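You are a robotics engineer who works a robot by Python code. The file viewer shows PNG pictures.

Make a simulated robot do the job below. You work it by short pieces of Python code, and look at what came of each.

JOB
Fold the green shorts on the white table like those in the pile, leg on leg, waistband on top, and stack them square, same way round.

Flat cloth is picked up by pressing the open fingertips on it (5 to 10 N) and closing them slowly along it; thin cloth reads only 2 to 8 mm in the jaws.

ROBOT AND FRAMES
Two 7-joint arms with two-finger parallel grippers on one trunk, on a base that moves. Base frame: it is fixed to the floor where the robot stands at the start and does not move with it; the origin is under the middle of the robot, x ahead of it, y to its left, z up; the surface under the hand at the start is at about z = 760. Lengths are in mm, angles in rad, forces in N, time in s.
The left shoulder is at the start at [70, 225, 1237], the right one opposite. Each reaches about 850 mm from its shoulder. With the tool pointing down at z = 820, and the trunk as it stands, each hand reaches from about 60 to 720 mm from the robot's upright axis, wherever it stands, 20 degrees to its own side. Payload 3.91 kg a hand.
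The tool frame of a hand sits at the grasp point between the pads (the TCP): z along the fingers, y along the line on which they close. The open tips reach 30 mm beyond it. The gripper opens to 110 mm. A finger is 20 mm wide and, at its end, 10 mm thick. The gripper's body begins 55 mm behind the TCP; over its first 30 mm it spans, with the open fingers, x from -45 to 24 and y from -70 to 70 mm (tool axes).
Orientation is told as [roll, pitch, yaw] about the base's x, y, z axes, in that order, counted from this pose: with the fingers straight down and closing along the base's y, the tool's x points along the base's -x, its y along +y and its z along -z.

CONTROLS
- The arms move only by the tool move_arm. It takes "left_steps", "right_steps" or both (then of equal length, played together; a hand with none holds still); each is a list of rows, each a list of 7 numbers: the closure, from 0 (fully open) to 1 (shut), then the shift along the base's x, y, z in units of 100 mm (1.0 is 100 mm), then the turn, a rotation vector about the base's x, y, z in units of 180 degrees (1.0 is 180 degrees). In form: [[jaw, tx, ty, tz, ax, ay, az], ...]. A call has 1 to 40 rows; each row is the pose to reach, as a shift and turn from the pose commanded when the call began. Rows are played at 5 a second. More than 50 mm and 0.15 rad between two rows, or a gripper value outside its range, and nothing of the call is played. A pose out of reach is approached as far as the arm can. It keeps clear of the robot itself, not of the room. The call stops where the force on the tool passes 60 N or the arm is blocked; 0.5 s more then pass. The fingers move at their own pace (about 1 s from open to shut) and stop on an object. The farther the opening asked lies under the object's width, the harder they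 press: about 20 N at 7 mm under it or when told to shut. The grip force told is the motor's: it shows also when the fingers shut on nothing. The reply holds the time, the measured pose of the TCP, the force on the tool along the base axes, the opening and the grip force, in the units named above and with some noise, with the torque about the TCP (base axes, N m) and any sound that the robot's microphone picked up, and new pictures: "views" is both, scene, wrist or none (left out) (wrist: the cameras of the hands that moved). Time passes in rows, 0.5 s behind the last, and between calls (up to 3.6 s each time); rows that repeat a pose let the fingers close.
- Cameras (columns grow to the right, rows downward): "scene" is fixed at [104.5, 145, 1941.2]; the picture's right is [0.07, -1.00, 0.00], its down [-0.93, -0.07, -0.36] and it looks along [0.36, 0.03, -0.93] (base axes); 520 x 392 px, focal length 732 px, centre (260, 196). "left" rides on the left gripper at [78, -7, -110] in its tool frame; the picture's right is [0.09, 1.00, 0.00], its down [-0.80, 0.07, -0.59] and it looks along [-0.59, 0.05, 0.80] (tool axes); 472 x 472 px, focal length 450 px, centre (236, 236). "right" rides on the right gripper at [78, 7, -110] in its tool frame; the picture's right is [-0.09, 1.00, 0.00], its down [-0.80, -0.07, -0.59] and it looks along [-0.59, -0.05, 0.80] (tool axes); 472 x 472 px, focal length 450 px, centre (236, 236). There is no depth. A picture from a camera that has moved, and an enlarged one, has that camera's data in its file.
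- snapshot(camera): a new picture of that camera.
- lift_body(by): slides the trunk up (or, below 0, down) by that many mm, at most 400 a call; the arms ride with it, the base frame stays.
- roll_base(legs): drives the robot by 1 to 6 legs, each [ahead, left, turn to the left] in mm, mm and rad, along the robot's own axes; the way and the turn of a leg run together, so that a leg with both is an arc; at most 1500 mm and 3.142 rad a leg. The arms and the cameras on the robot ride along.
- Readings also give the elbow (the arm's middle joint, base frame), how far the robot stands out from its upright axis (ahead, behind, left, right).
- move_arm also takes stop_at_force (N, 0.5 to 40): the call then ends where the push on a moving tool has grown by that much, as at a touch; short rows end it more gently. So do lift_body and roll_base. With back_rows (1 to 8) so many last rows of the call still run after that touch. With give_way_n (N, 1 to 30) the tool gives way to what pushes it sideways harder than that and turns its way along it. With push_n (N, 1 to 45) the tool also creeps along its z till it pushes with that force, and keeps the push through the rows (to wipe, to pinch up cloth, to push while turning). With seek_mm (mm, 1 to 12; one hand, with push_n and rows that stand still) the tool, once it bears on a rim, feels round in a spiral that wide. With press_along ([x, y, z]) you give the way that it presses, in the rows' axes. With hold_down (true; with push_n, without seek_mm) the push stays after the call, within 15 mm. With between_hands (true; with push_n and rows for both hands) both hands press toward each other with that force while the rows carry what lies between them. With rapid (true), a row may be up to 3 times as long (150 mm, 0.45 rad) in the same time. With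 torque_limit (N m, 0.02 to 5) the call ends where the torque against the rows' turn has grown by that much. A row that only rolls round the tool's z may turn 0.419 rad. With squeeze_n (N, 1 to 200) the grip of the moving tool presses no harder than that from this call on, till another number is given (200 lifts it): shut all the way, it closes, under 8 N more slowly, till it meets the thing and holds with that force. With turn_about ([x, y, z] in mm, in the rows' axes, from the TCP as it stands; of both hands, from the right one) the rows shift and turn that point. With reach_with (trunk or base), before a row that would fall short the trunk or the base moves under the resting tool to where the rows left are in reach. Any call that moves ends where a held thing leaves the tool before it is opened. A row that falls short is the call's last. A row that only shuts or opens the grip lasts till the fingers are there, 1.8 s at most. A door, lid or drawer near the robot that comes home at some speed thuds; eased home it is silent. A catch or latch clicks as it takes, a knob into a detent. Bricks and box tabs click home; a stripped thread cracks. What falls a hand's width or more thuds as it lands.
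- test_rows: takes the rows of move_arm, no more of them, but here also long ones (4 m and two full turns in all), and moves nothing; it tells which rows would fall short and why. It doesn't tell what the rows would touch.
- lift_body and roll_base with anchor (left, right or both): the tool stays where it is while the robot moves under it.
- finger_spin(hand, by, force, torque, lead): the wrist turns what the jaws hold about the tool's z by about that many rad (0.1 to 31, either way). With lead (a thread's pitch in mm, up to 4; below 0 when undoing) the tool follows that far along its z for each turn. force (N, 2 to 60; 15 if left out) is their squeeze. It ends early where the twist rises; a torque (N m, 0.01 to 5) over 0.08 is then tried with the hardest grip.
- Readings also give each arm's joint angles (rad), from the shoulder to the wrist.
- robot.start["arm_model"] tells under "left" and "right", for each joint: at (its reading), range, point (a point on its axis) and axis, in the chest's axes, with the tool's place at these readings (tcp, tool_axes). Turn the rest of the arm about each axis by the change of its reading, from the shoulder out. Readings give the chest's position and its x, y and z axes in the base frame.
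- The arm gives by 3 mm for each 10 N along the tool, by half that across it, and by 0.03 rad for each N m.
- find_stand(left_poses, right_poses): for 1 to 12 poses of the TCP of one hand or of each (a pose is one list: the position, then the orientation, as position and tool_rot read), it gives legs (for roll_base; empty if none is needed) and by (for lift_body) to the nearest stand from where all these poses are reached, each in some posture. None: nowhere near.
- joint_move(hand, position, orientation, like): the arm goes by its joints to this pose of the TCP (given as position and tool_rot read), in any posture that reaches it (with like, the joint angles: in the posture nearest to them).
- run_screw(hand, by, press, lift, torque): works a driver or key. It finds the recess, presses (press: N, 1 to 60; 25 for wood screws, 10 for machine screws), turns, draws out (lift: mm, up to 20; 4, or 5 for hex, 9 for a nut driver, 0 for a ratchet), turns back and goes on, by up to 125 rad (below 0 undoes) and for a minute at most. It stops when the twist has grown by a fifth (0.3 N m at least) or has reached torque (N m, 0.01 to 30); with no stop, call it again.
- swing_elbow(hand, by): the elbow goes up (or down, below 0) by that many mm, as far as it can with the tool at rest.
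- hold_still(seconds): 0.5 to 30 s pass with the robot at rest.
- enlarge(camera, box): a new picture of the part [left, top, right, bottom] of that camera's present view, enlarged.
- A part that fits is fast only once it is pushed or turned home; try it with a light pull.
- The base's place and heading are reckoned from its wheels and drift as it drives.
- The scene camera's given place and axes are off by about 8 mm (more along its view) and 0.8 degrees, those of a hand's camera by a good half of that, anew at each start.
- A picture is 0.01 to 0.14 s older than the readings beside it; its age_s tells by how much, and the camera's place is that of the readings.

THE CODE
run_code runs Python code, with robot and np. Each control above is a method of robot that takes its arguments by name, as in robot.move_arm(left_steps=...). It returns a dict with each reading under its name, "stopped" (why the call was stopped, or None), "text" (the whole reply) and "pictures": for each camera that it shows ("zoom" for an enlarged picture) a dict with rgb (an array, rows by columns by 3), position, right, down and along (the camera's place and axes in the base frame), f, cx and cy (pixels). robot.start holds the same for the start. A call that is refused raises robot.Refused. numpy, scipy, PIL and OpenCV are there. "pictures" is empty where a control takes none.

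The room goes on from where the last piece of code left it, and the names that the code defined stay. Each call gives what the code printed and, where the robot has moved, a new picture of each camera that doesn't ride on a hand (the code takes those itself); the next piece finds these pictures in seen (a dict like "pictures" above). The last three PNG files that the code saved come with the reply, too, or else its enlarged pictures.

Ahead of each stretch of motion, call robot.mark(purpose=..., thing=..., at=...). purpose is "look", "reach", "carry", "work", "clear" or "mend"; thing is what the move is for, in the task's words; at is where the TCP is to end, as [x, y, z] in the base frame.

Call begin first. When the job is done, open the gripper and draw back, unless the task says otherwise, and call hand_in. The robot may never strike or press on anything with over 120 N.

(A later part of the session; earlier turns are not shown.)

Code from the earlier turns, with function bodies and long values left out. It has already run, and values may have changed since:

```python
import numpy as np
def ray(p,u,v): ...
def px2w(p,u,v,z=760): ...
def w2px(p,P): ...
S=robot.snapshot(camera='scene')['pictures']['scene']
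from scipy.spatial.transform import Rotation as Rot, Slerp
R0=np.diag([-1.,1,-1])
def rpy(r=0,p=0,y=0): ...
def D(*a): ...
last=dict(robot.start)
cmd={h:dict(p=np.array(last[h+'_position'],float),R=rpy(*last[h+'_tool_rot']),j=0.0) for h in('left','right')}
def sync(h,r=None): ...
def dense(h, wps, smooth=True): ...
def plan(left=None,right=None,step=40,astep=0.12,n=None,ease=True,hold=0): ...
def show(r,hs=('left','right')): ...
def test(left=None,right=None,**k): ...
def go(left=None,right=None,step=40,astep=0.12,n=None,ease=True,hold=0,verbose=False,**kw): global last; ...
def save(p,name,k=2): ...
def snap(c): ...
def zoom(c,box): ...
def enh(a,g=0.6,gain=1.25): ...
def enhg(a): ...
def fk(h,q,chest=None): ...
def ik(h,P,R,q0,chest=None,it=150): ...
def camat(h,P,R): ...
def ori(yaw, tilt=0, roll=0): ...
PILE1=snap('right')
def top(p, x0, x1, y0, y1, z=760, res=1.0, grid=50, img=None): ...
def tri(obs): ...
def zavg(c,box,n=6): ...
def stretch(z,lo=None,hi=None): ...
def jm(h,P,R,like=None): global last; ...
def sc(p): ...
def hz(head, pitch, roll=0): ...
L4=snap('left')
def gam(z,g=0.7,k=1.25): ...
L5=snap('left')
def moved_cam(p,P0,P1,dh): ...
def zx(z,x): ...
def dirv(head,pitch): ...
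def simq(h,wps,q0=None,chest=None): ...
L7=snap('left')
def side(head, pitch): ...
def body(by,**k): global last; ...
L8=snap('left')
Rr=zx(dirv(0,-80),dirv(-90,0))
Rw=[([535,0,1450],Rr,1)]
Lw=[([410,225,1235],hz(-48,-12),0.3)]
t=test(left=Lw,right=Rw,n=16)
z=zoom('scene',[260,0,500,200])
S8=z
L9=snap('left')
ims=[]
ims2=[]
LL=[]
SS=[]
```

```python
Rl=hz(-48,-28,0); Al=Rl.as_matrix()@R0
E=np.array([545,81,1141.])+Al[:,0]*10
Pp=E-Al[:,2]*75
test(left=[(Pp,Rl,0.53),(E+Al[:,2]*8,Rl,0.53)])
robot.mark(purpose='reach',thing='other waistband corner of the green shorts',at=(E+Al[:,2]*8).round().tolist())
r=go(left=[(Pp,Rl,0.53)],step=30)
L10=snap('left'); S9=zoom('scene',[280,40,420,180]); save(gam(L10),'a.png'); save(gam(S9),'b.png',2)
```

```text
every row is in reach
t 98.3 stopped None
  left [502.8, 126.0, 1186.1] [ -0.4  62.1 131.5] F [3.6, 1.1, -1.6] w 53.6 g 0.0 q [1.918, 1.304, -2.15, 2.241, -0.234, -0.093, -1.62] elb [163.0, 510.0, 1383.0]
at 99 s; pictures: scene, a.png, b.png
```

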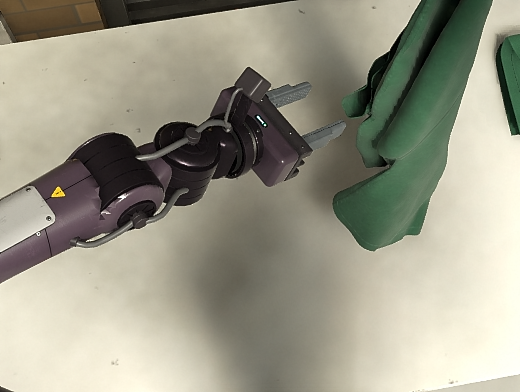

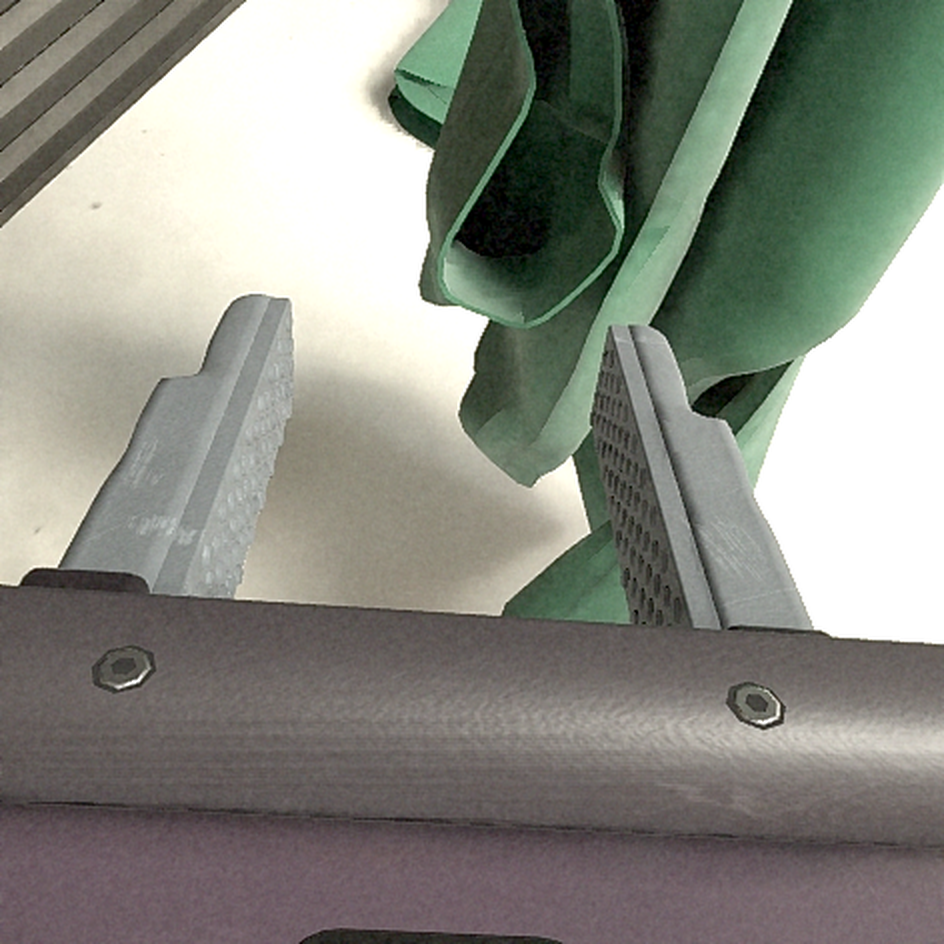

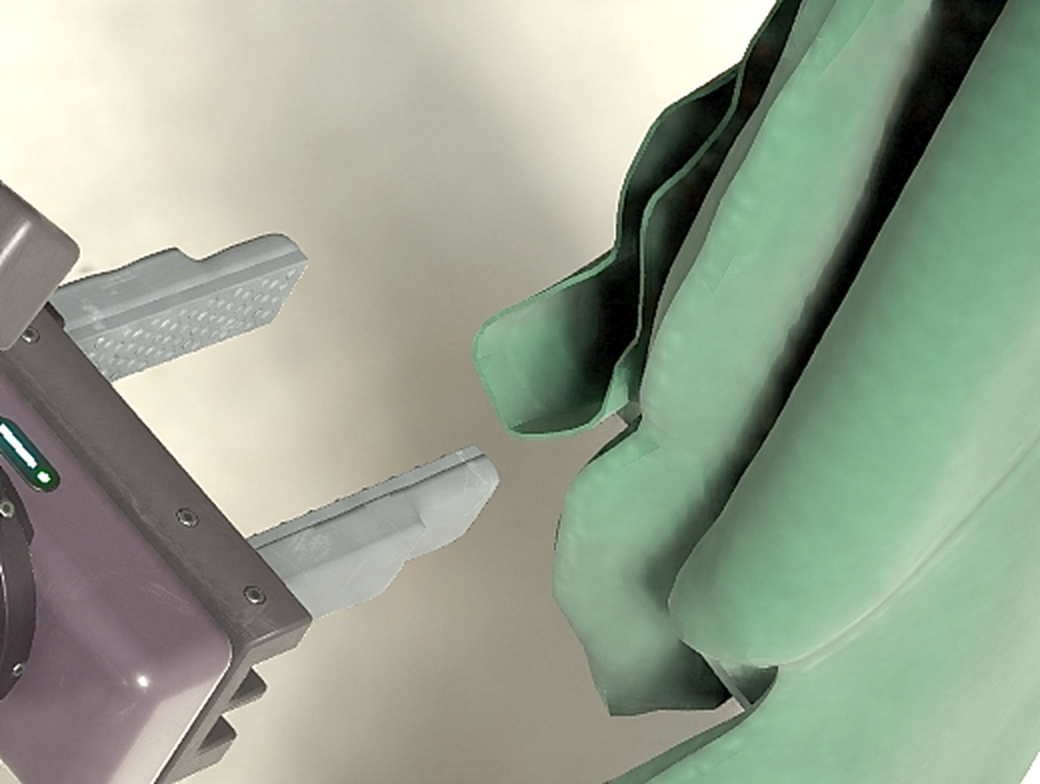

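```python
Pn=np.array(last['left_position']); An=rpy(*last['left_tool_rot']).as_matrix()@R0
L9b=LL[-1]
for s,l,l9 in(((475,345),(443,285),(180+95/2.6,20+232/2.6)),((515,436),(525,325),(180+155/2.6,20+270/2.6)),((603,420),(619,240),(180+222/2.6,20+198/2.6)),((614,252),(532,88),(180+158/2.6,20+88/2.6)),((638,335),(602,180),(180+212/2.6,20+150/2.6))):
    X,res=tri([(sc(S9),s[0]/2,s[1]/2),(L10,l[0]/2,l[1]/2)]); X2,res2=tri([(L9b,*l9),(L10,l[0]/2,l[1]/2)])
    print(X,res,(An.T@(X-Pn)).round(1),'|',X2,res2,(An.T@(X2-Pn)).round(1))
for s,l in(((645,432),(655,228)),((610,712),(530,485))):
    X,res=tri([(sc(S9),s[0]/2,s[1]/2),(L10,l[0]/2,l[1]/2)]); print('fold',X,res,(An.T@(X-Pn)).round(1))
print('tips',[ (w2px(sc(S9),Pn+An@np.array([10,y,30]))*2).round() for y in(-26.8,26.8)],[ (w2px(L10,Pn+An@np.array([10,y,30]))*2).round() for y in(-26.8,26.8)])
```

```text
[ 545.5   86.  1145.4] [1.8 1.8] [-8.7 -5.  70.6] | [ 546.4   87.4 1148.4] [0.5 0.5] [-6.3 -6.6 68.8]
[ 529.4   75.2 1135.8] [2.4 2.4] [-18.4  14.2  72.6] | [ 531.    77.1 1139.6] [1. 1.] [-15.2  11.8  70.6]
[ 521.8   59.1 1159.3] [1.9 1.9] [ 5.6 30.6 67.7] | [ 524.7   58.8 1158.8] [1.2 1.2] [ 6.2 28.6 69.9]
[ 549.1   60.9 1181.8] [1.2 1.2] [33.4  9.  72.2] | [ 553.    58.1 1178.8] [0.6 0.6] [32.9  7.9 77.7]
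[ 535.2   53.6 1166.3] [1.4 1.4] [17.9 24.2 76. ] | [ 532.6   57.1 1169. ] [0.5 0.5] [18.3 23.8 70.9]
fold [ 519.5   50.1 1158.6] [1.5 1.5] [ 7.5 38.3 72.6]
fold [539.1  31.2 967.3] [2.2 2.2] [-148.9   36.9  186.1]
tips [array([330., 253.]), array([493., 432.])] [array([320., 284.]), array([635., 310.])]
at 99 s; pictures: none, as the robot has not moved
```

```python
Ac=cmd['left']['R'].as_matrix()@R0
Rl2=Rot.from_rotvec(Ac[:,2]*D(25))*cmd['left']['R']; A2=Rl2.as_matrix()@R0; print(Ac.T@A2[:,0])
G=Pn+An@np.array([-2,5,77.])
r=go(left=[(Pn+An@np.array([-2,5,32.]),Rl2,0.64),(G,Rl2,0.64)],step=20)
save(gam(snap('left')),'a.png',1.6); save(gam(zoom('scene',[280,40,420,180])),'b.png',2)
```

```text
[ 0.91  0.42 -0.  ]
t 100.8 stopped None
  left [542.7, 72.6, 1148.7] [-38.2  53.4  87.2] F [1.7, 1.8, -2.1] w 38.4 g 0.1 q [1.744, 1.019, -2.096, 2.061, -0.099, -0.183, -2.016] elb [241.0, 471.0, 1381.0]
at 102 s; pictures: scene, a.png, b.png
```

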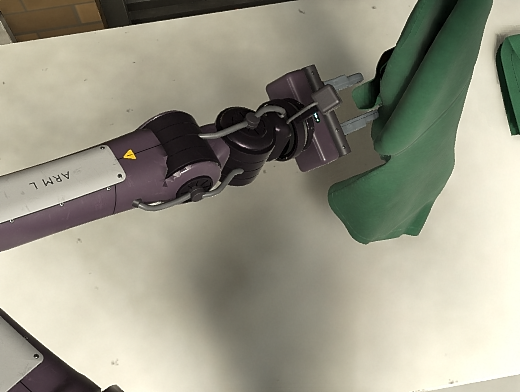

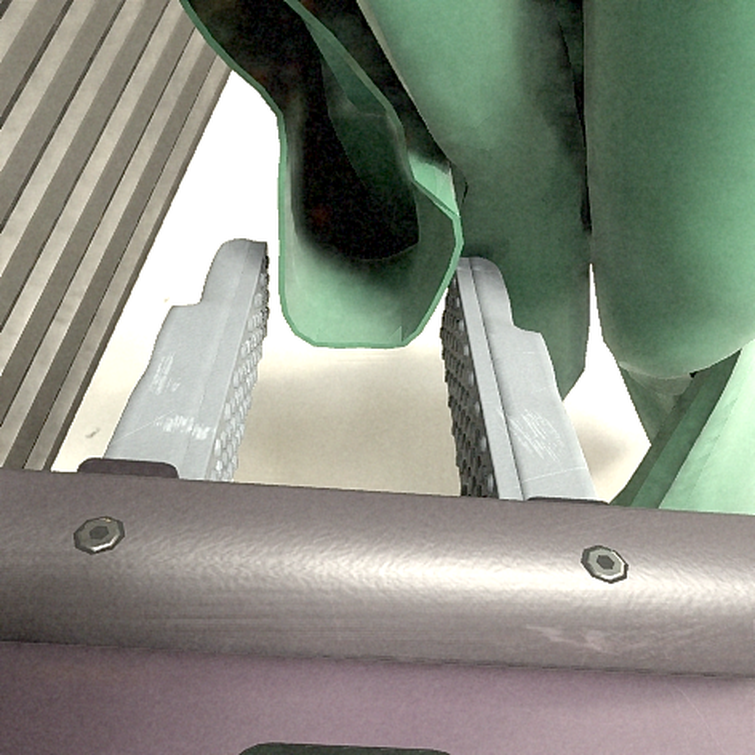

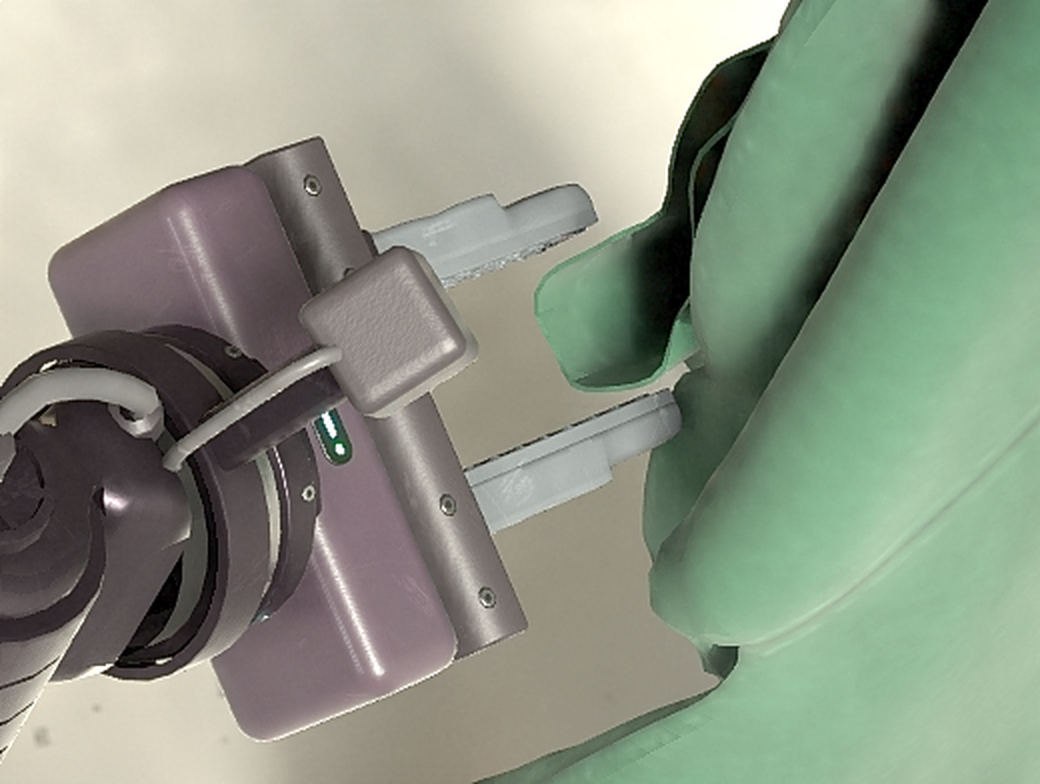

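```python
L11=snap('left'); S10=zoom('scene',[280,40,420,180])
Pn=np.array(last['left_position']); An=rpy(*last['left_tool_rot']).as_matrix()@R0
save(gam(L11),'a.png',1.6); save(gam(S10),'b.png',2)
for s,l in(((535,300),(288,325)),((575,388),(410,343)),((668,365),(460,240)),((662,212),(280,110))):
    X,res=tri([(sc(S10),s[0]/2,s[1]/2),(L11,l[0]/1.6,l[1]/1.6)]); print(X,res,(An.T@(X-Pn)).round(1))
```

```text
[ 540.4   79.  1177.4] [3.5 3.5] [ 19.3 -11.7 -19. ]
[ 547.2   61.4 1126.8] [2.3 2.3] [-11.    9.6  20.3]
[ 540.6   44.3 1148.4] [0.6 0.6] [16.7 14.8 17.6]
[ 556.    53.  1188.8] [2.2 2.2] [ 43.5 -16.6   2. ]
at 104 s; pictures: a.png, b.png
```

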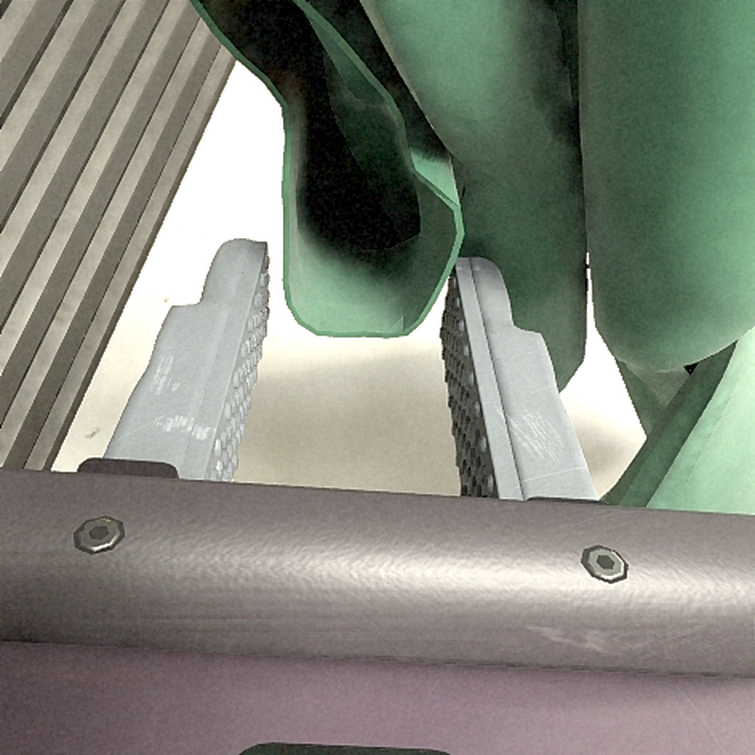

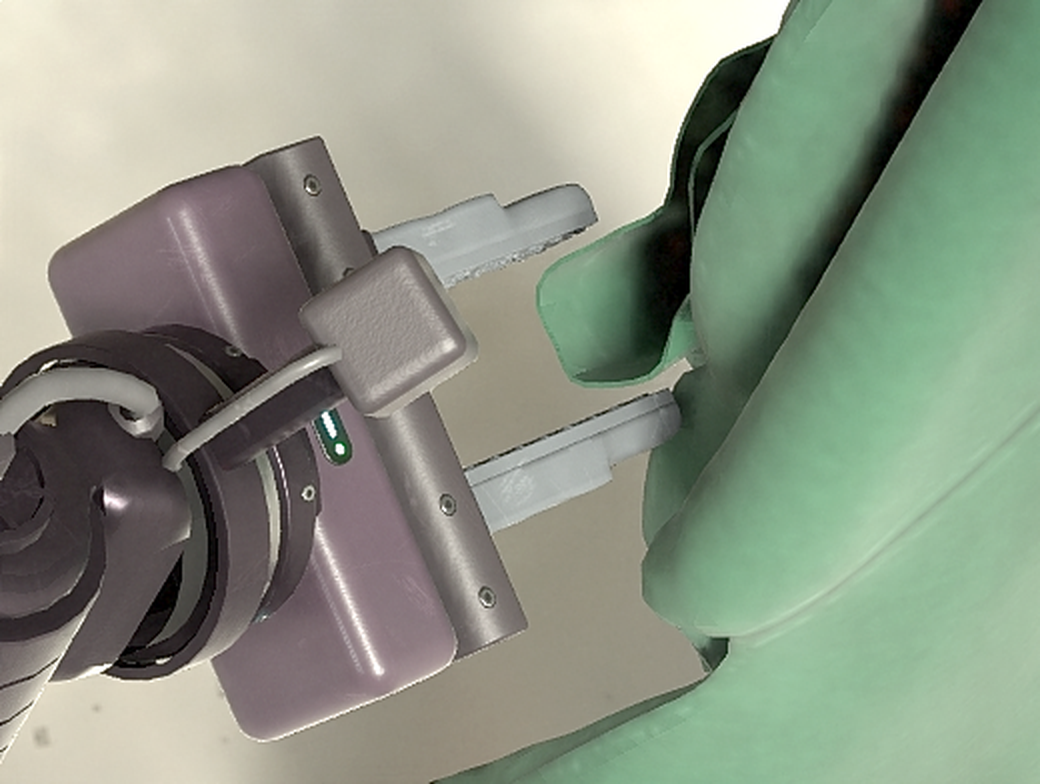

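```python
robot.mark(purpose='mend',thing='other waistband corner of the green shorts',at=(Pn+An@np.array([-7,-7,2.])).round().tolist())
Pc=cmd['left']['p'].copy()
r=go(left=[(Pc+An@np.array([-2,-2,-22.]),Rl2,0.68),(Pc+An@np.array([-7,-7,-20.]),Rl2,0.69),(Pc+An@np.array([-7,-7,2.]),Rl2,0.69)],step=8)
L11=snap('left'); S10=zoom('scene',[280,40,420,180])
save(gam(L11),'a.png',1.6); save(gam(S10),'b.png',2)
```

```text
t 106.0 stopped None
  left [549.8, 78.4, 1144.8] [-38.1  53.5  87.3] F [3.5, 1.3, -3.0] w 35.4 g 0.0 q [1.728, 1.023, -2.087, 2.033, -0.098, -0.157, -2.028] elb [241.0, 472.0, 1378.0]
at 107 s; pictures: scene, a.png, b.png
```

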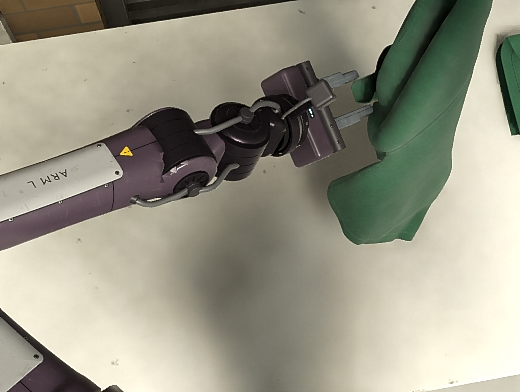

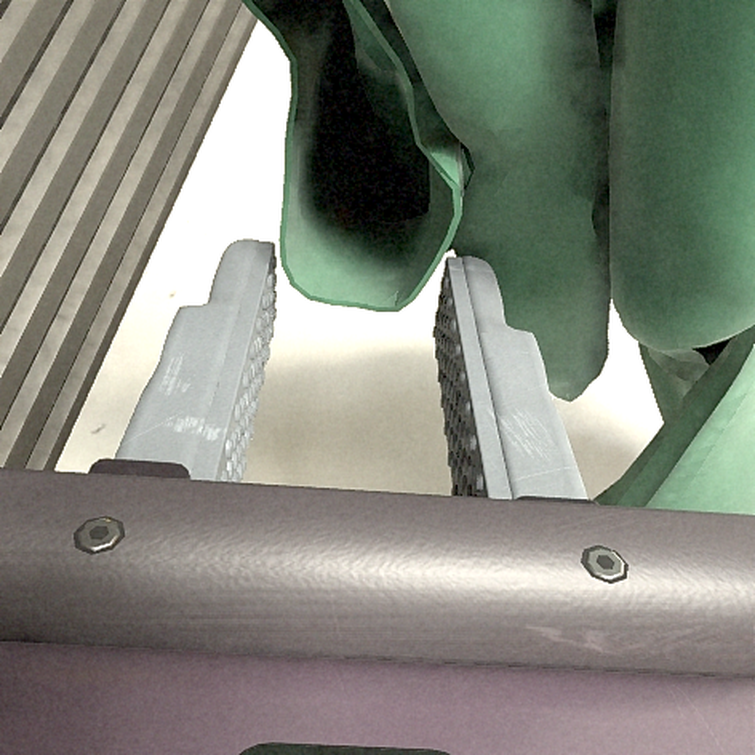

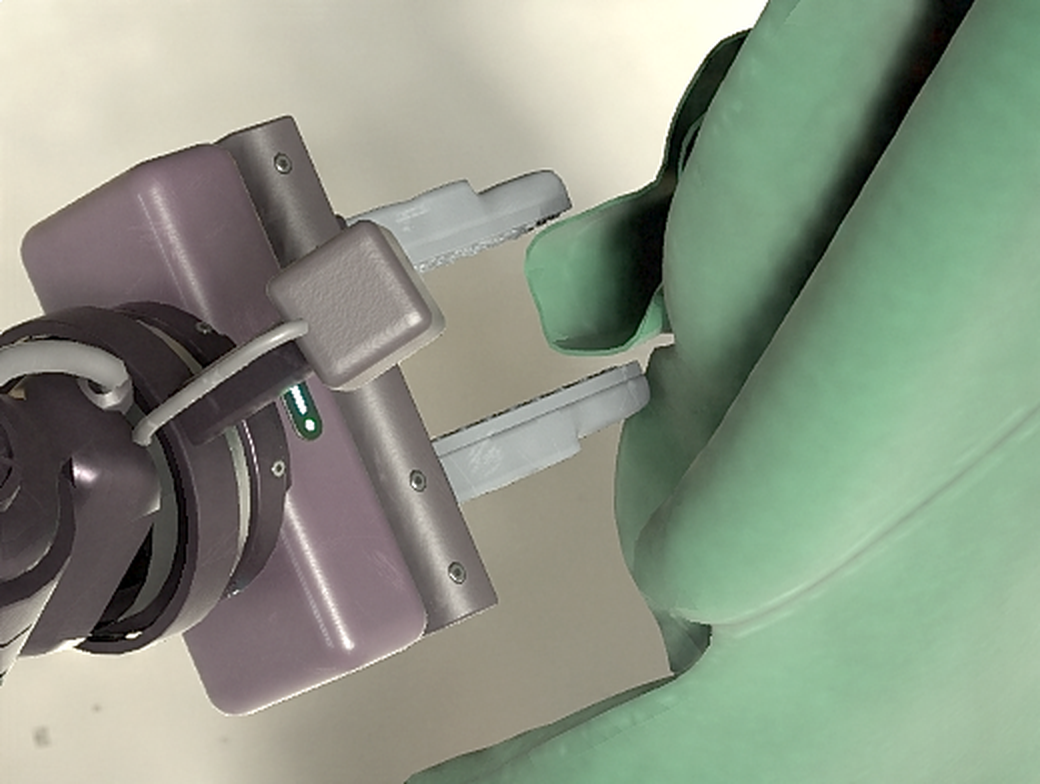

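```python
L11=snap('left'); S10=zoom('scene',[320,60,400,130]); Lz=zoom('left',[150,80,330,260])
Pn=np.array(last['left_position']); An=rpy(*last['left_tool_rot']).as_matrix()@R0
save(gam(Lz),'a.png',2); save(gam(S10),'b.png',2)
```

```text
at 108 s; pictures: a.png, b.png
```

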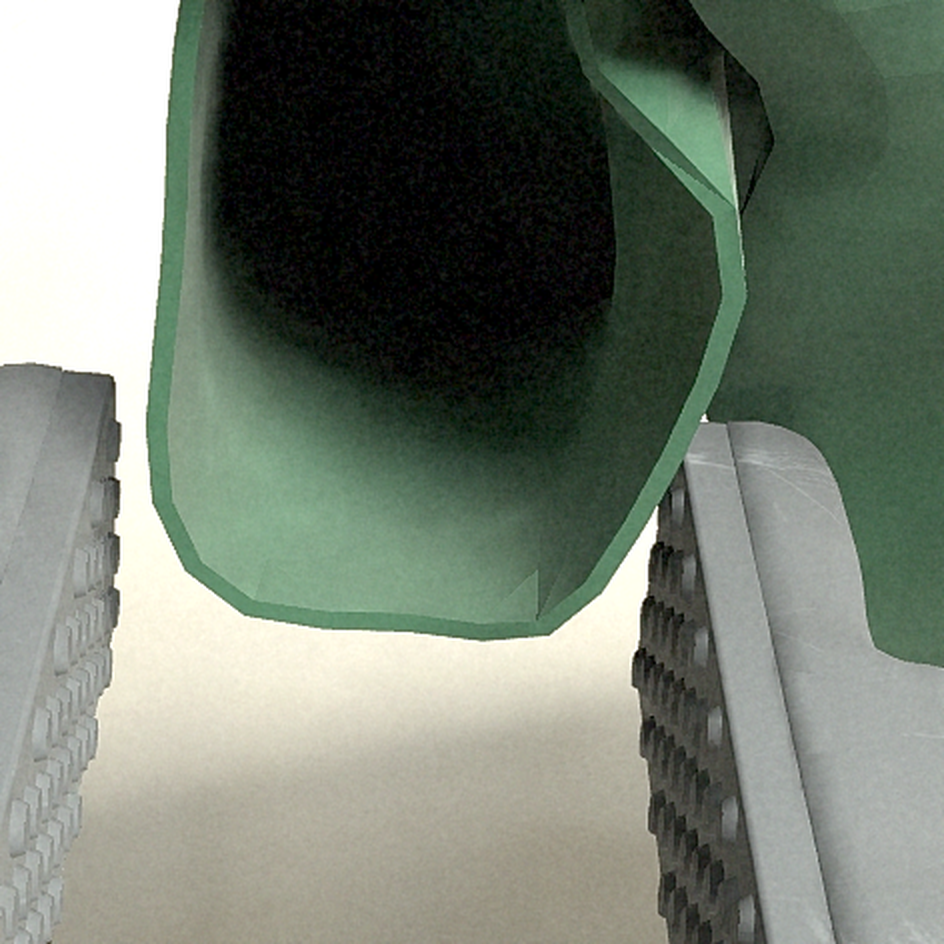

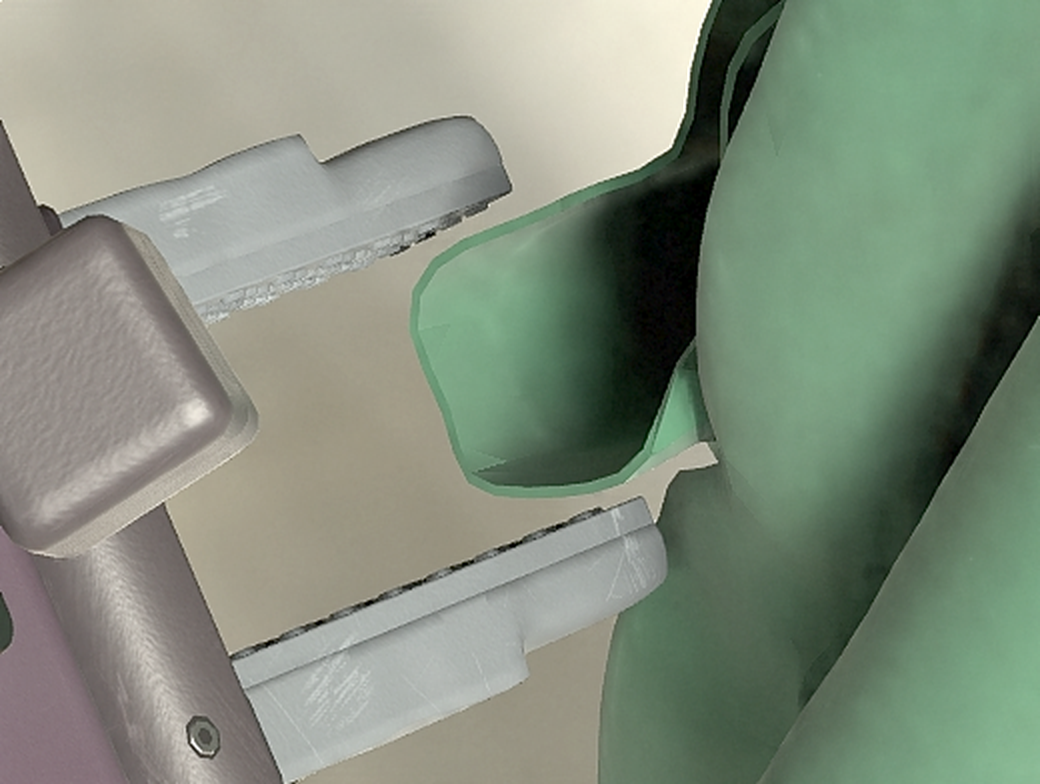

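```python
for n,s,l in(('rimL',(415,332),(252,612)),('rimR',(470,478),(545,632)),('rimRu',(648,452),(730,210)),('tipL',(511,188),(114,377)),('tipR',(641,497),(700,421))):
    X,res=tri([(sc(S10),s[0]/2,s[1]/2),(Lz,l[0]/2,l[1]/2)]); print(n,X,res,(An.T@(X-Pn)).round(1))
```

```text
rimL [ 558.4   77.7 1153.6] [2. 2.] [ 7.3 -9.9  1.4]
rimR [ 549.1   68.6 1139.4] [2.3 2.3] [1.5 7.  8.6]
rimRu [ 539.6   52.6 1164.5] [2.1 2.1] [31.4 12.9  1.8]
tipL [ 576.4   67.8 1153.8] [1.5 1.5] [ 12.8 -20.   18.4]
tipR [ 551.6   48.8 1132.4] [1.9 1.9] [ 7.6 16.7 26.4]
at 108 s; pictures: none, as the robot has not moved
```

```python
Pc=cmd['left']['p']+An@np.array([9,-1,4.])
robot.mark(purpose='reach',thing='other waistband corner of the green shorts',at=Pc.round().tolist())
r=go(left=[(Pc,Rl2,0.72),(Pc,Rl2,1.0)],n=3,ease=False,hold=3)
save(gam(snap('left')),'a.png',1.8); save(gam(zoom('scene',[300,50,410,140])),'b.png',2)
```

```text
t 109.3 stopped None
  left [552.2, 70.9, 1150.9] [-38.1  53.4  87.3] F [3.2, 1.3, -2.9] w 8.7 g 19.9 q [1.733, 1.0, -2.07, 2.03, -0.115, -0.171, -2.004] elb [246.0, 468.0, 1380.0]
at 110 s; pictures: scene, a.png, b.png
```

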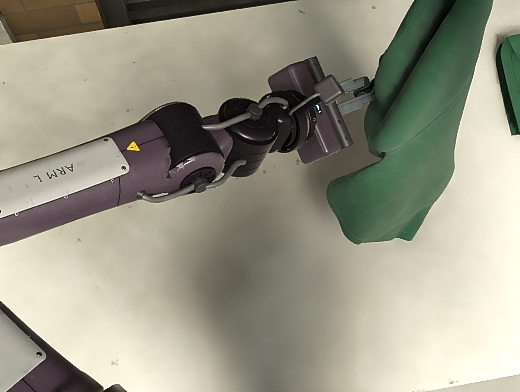

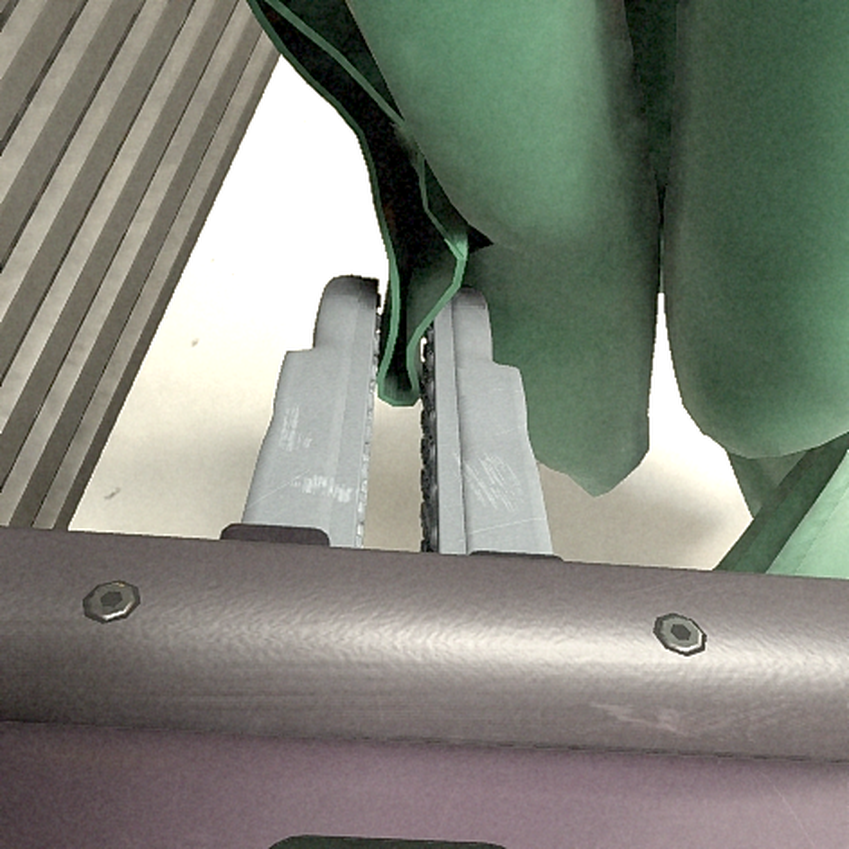

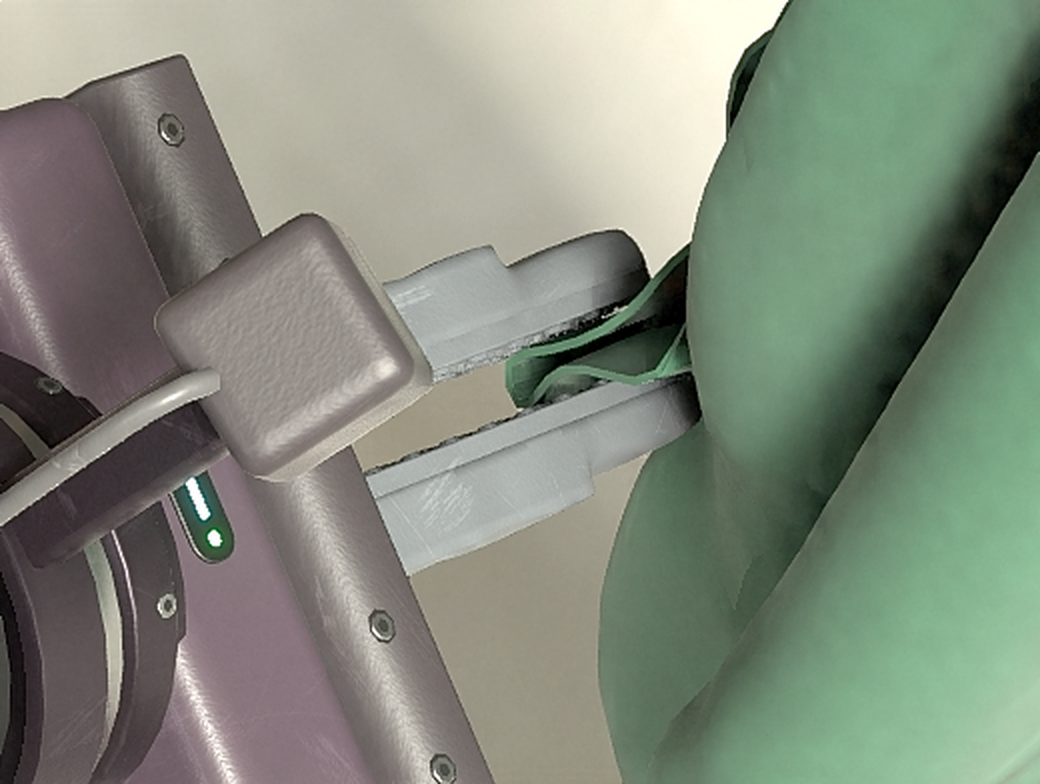

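```python
r=robot.snapshot(camera='left'); print(r.get('left_width'),r['text'][:300])
z=zoom('left',[150,100,330,280]); save(gam(z),'a.png',2); save(gam(zoom('scene',[320,60,400,130])),'b.png',2)
```

```text
None taken
at 110 s; pictures: a.png, b.png
```

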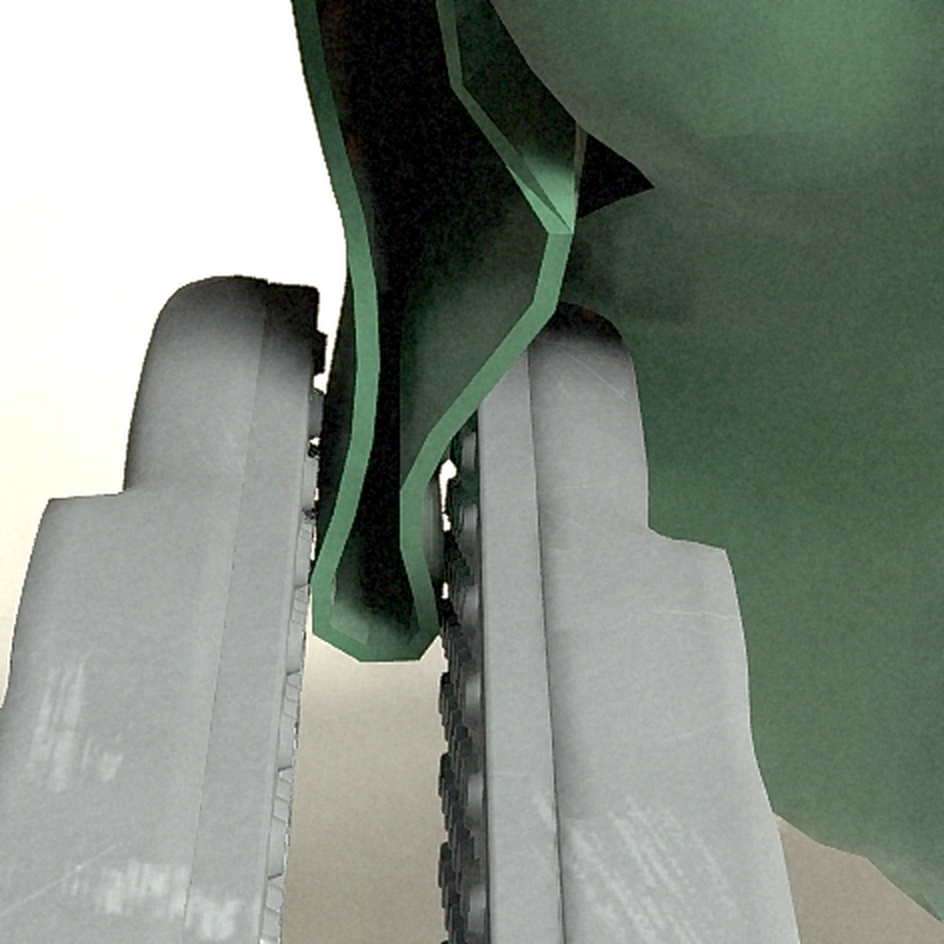

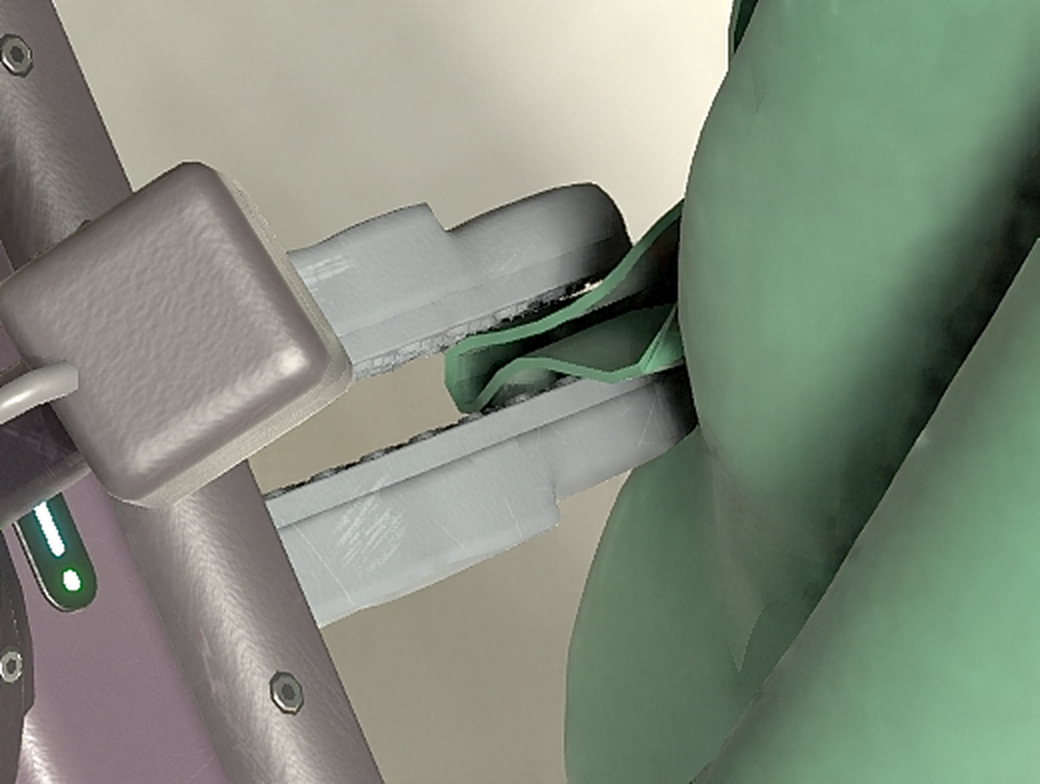

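```python
Lw=[([530,170,1230],hz(-70,-40,0),1)]
Rw=[([535,-20,1410],hz(-25,-80),1)]
t=test(left=Lw,right=Rw)
if 'every row' in t['text']:
    robot.mark(purpose='work',thing='green shorts (spread by the waistband)',at=[530,170,1230])
    r=go(left=Lw,right=Rw,step=25)
save(gam(snap('left')),'a.png',1.8); save(gam(zoom('scene',[200,0,520,260])),'b.png',2)
```

```text
every row is in reach
t 113.0 stopped None
  left [528.8, 169.7, 1230.4] [  0.2  50.1 110.2] F [3.4, 2.2, -1.8] w 8.8 g 19.9 q [2.044, 1.185, -2.004, 1.901, -0.665, 0.517, -1.803] elb [189.0, 496.0, 1413.0]
  right [534.7, -20.3, 1410.2] [ -0.1  10.3 155. ] F [-0.9, 1.9, -1.0] w 3.6 g 13.3 q [2.704, -0.159, -2.452, 1.232, -1.065, 1.201, 0.07] elb [209.0, -165.0, 1622.0]
at 114 s; pictures: scene, a.png, b.png
```

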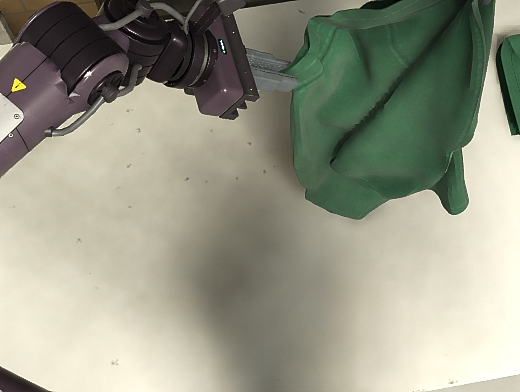

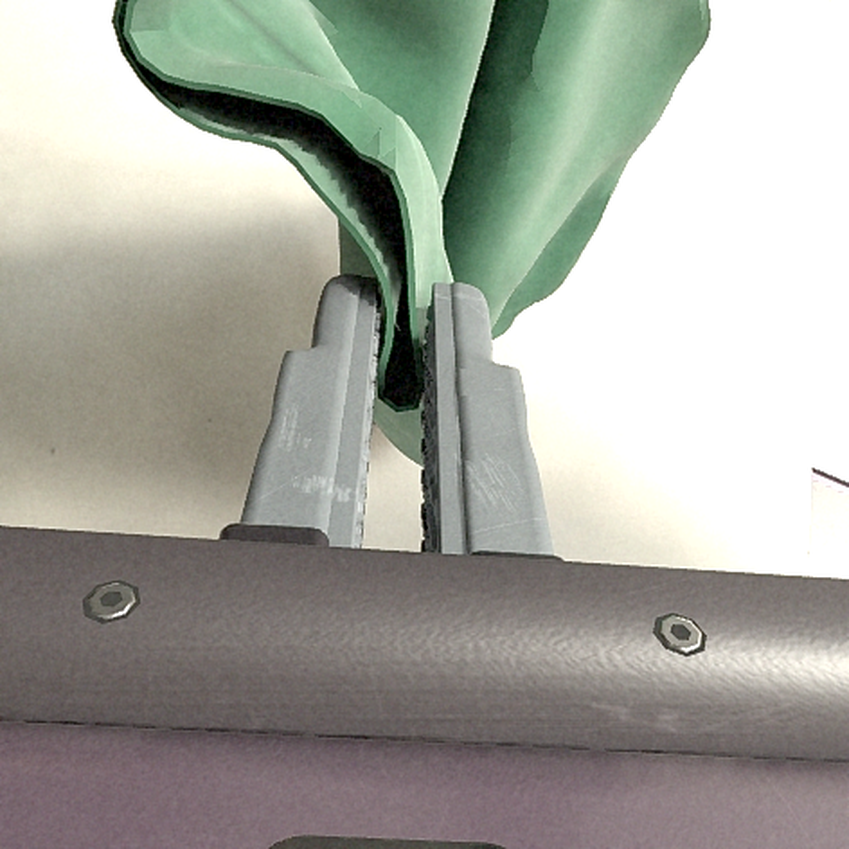

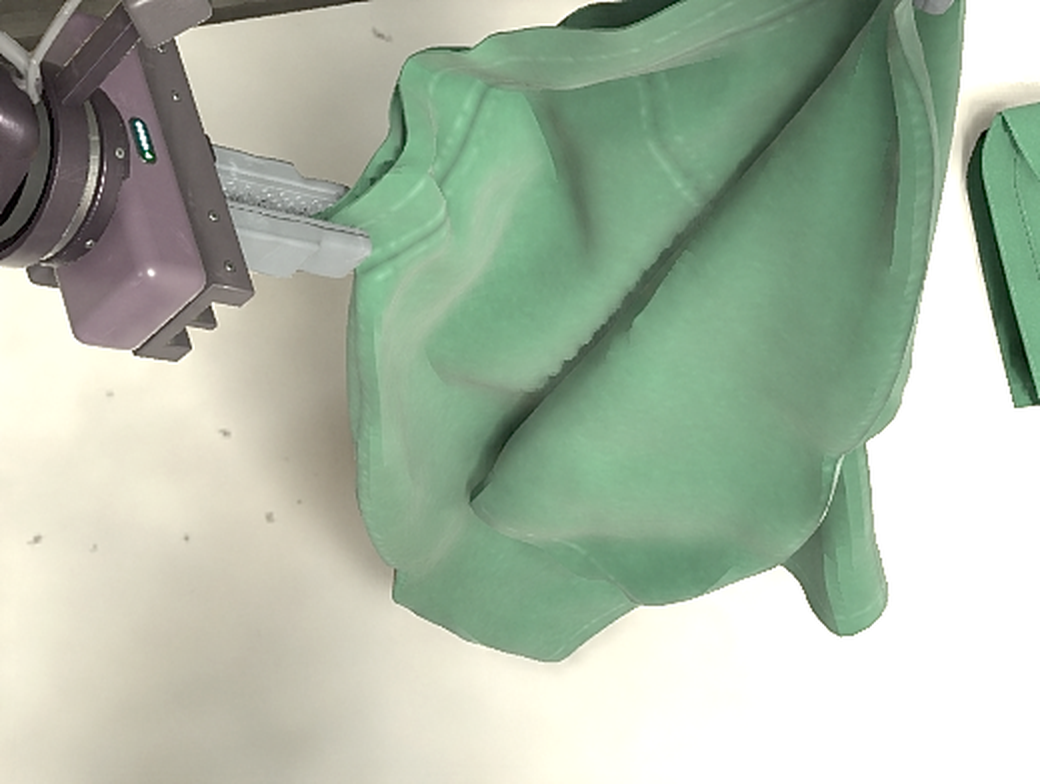

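```python
def pairR(pitch,inw=0,yaw=0):
    # fingers point forward/down by pitch; cameras face each other; inw: lean of the fingers toward the other hand
    out=[]
    for s in(1,-1):
        z=dirv(0,pitch); x=np.array([0,-s,0.])
        z2=z*np.cos(D(inw))+x*np.sin(D(inw))
        out.append(Rot.from_euler('z',D(yaw))*zx(z2,x))
    return out
RL,RR=pairR(-65,5)
Lw=[([530,220,1280],zx(dirv(-40,-55),[0.3,-1,0.3]),1),([530,240,1320],RL,1)]
Rw=[([535,-40,1370],hz(30,-72),1),([530,-70,1320],RR,1)]
t=test(left=Lw,right=Rw); simq('left',Lw); simq('right',Rw)
```

```text
every row is in reach
    left [ 530  220 1280] [ 2.08  1.15 -1.72  1.94 -1.17  0.22 -1.94] 0.0 0.0 [ 195.  492. 1426.]
    left [ 530  240 1320] [ 2.39  0.92 -1.96  1.85 -1.37  0.25 -2.23] 0.0 0.0 [ 211.  454. 1499.]
    right [ 535  -40 1370] [ 2.47  0.3  -2.02  1.51 -1.2   0.67 -0.84] 0.0 0.0 [ 260. -296. 1585.]
    right [ 530  -70 1320] [ 2.39  0.46 -1.95  1.78 -1.21  0.32 -1.82] 0.0 0.0 [ 267. -340. 1560.]
at 116 s; pictures: scene
```

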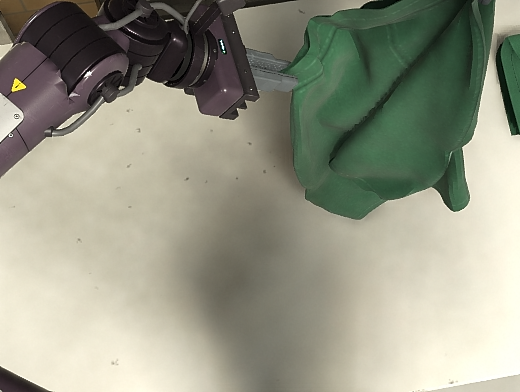

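```python
robot.mark(purpose='work',thing='green shorts (spread by the waistband)',at=[530,240,1320])
r=go(left=Lw,right=Rw,step=30)
save(gam(snap('left')),'a.png',1.5); save(gam(snap('right')),'c.png',1.5); S11=snap('scene'); save(gam(S11),'b.png',2)
```

```text
t 120.4 stopped None
  left [528.4, 239.5, 1320.3] [-25.2   4.6  88. ] F [2.1, -1.7, -1.8] w 8.5 g 20.0 q [2.484, 0.911, -2.066, 1.878, -1.306, 0.286, -2.203] elb [198.0, 451.0, 1513.0]
  right [529.0, -71.1, 1319.7] [ 25.    4.8 -87.8] F [0.9, 1.2, -0.6] w 3.6 g 13.9 q [2.566, 0.401, -2.162, 1.831, -1.0, 0.419, -1.728] elb [233.0, -327.0, 1593.0]
at 122 s; pictures: scene, a.png, c.png, b.png
```

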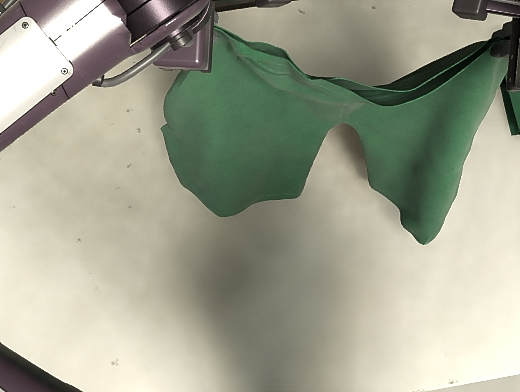

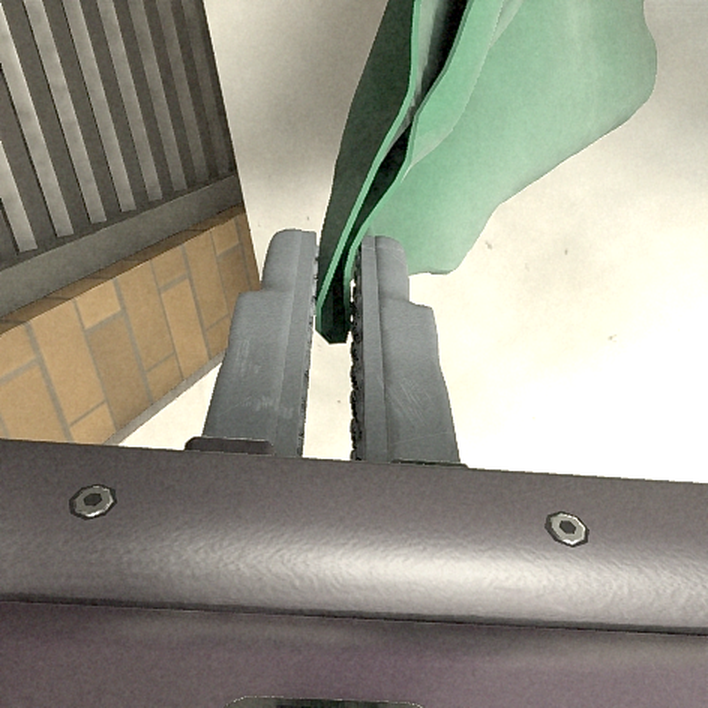

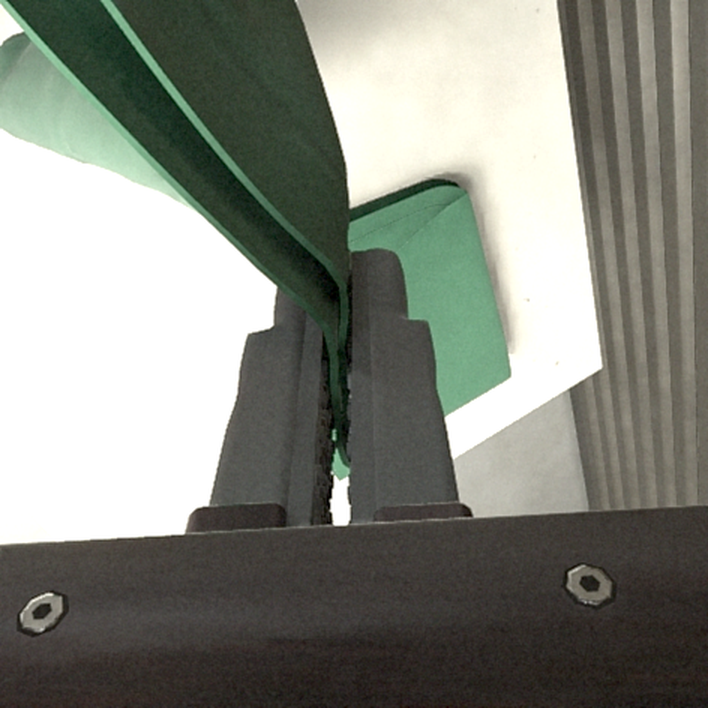

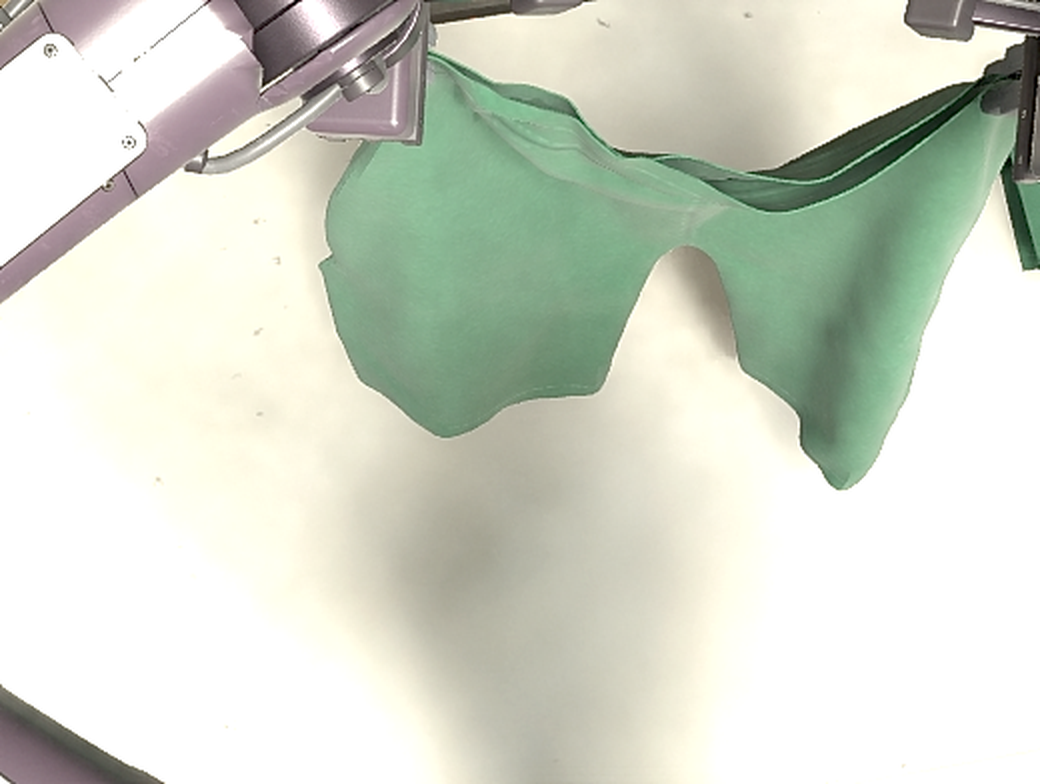

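```python
R6=snap('right')
print('fold right',tri([(PILE1,568/2,637/2),(L4,685/2,362/2),(L8,241/2,385/2),(R6,510/1.5,376/1.5)]))
print('waist right',tri([(PILE1,181/2,549/2),(L4,883/2,475/2),(L9,718/2,218/2)]))
print('waist left',tri([(PILE1,232/2,317/2),(L4,813/2,570/2)]))
print('fold left',tri([(PILE1,797/2,328/2),(L8,170/2,503/2),(R6,465/1.5,188/1.5),(L5,120/1.5,355/1.5),(L10,396/2,70/2)]))
print('hem top',tri([(PILE1,428/2,170/2),(L7,351/2,421/2)]))
print('hem bottom',tri([(PILE1,493/2,112/2),(L7,329/2,464/2),(sc(S),510.5,134.5)]))
print('table corner',tri([(L4,617/2,289/2),(L7,135/2,274/2),(R6,601/1.5,369/1.5),(L9,430/2,94/2)]))
print('base corner', px2w(R6,0,0,0))
```

```text
fold right (array([ 994.7, -543.5,  766.8]), array([ 9.7,  8.2,  9.2, 13.1]))
waist right (array([ 708.3, -559.4,  805.2]), array([15.5,  6.4,  9.8]))
waist left (array([ 662.2, -400. ,  793.7]), array([8.9, 8.9]))
fold left (array([ 907.9, -250.1,  780.5]), array([3.4, 2.5, 9.1, 4.6, 5.7]))
hem top (array([ 705.8, -283.2,  790.1]), array([9.8, 9.8]))
hem bottom (array([ 718.8, -256.1,  753. ]), array([5.9, 6.1, 3.8]))
table corner (array([1201.4, -610.6,  728.6]), array([ 6.9, 11.7, 19. ,  7.4]))
base corner [471.28 -26.83   0.  ]
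at 124 s; pictures: none, as the robot has not moved
```

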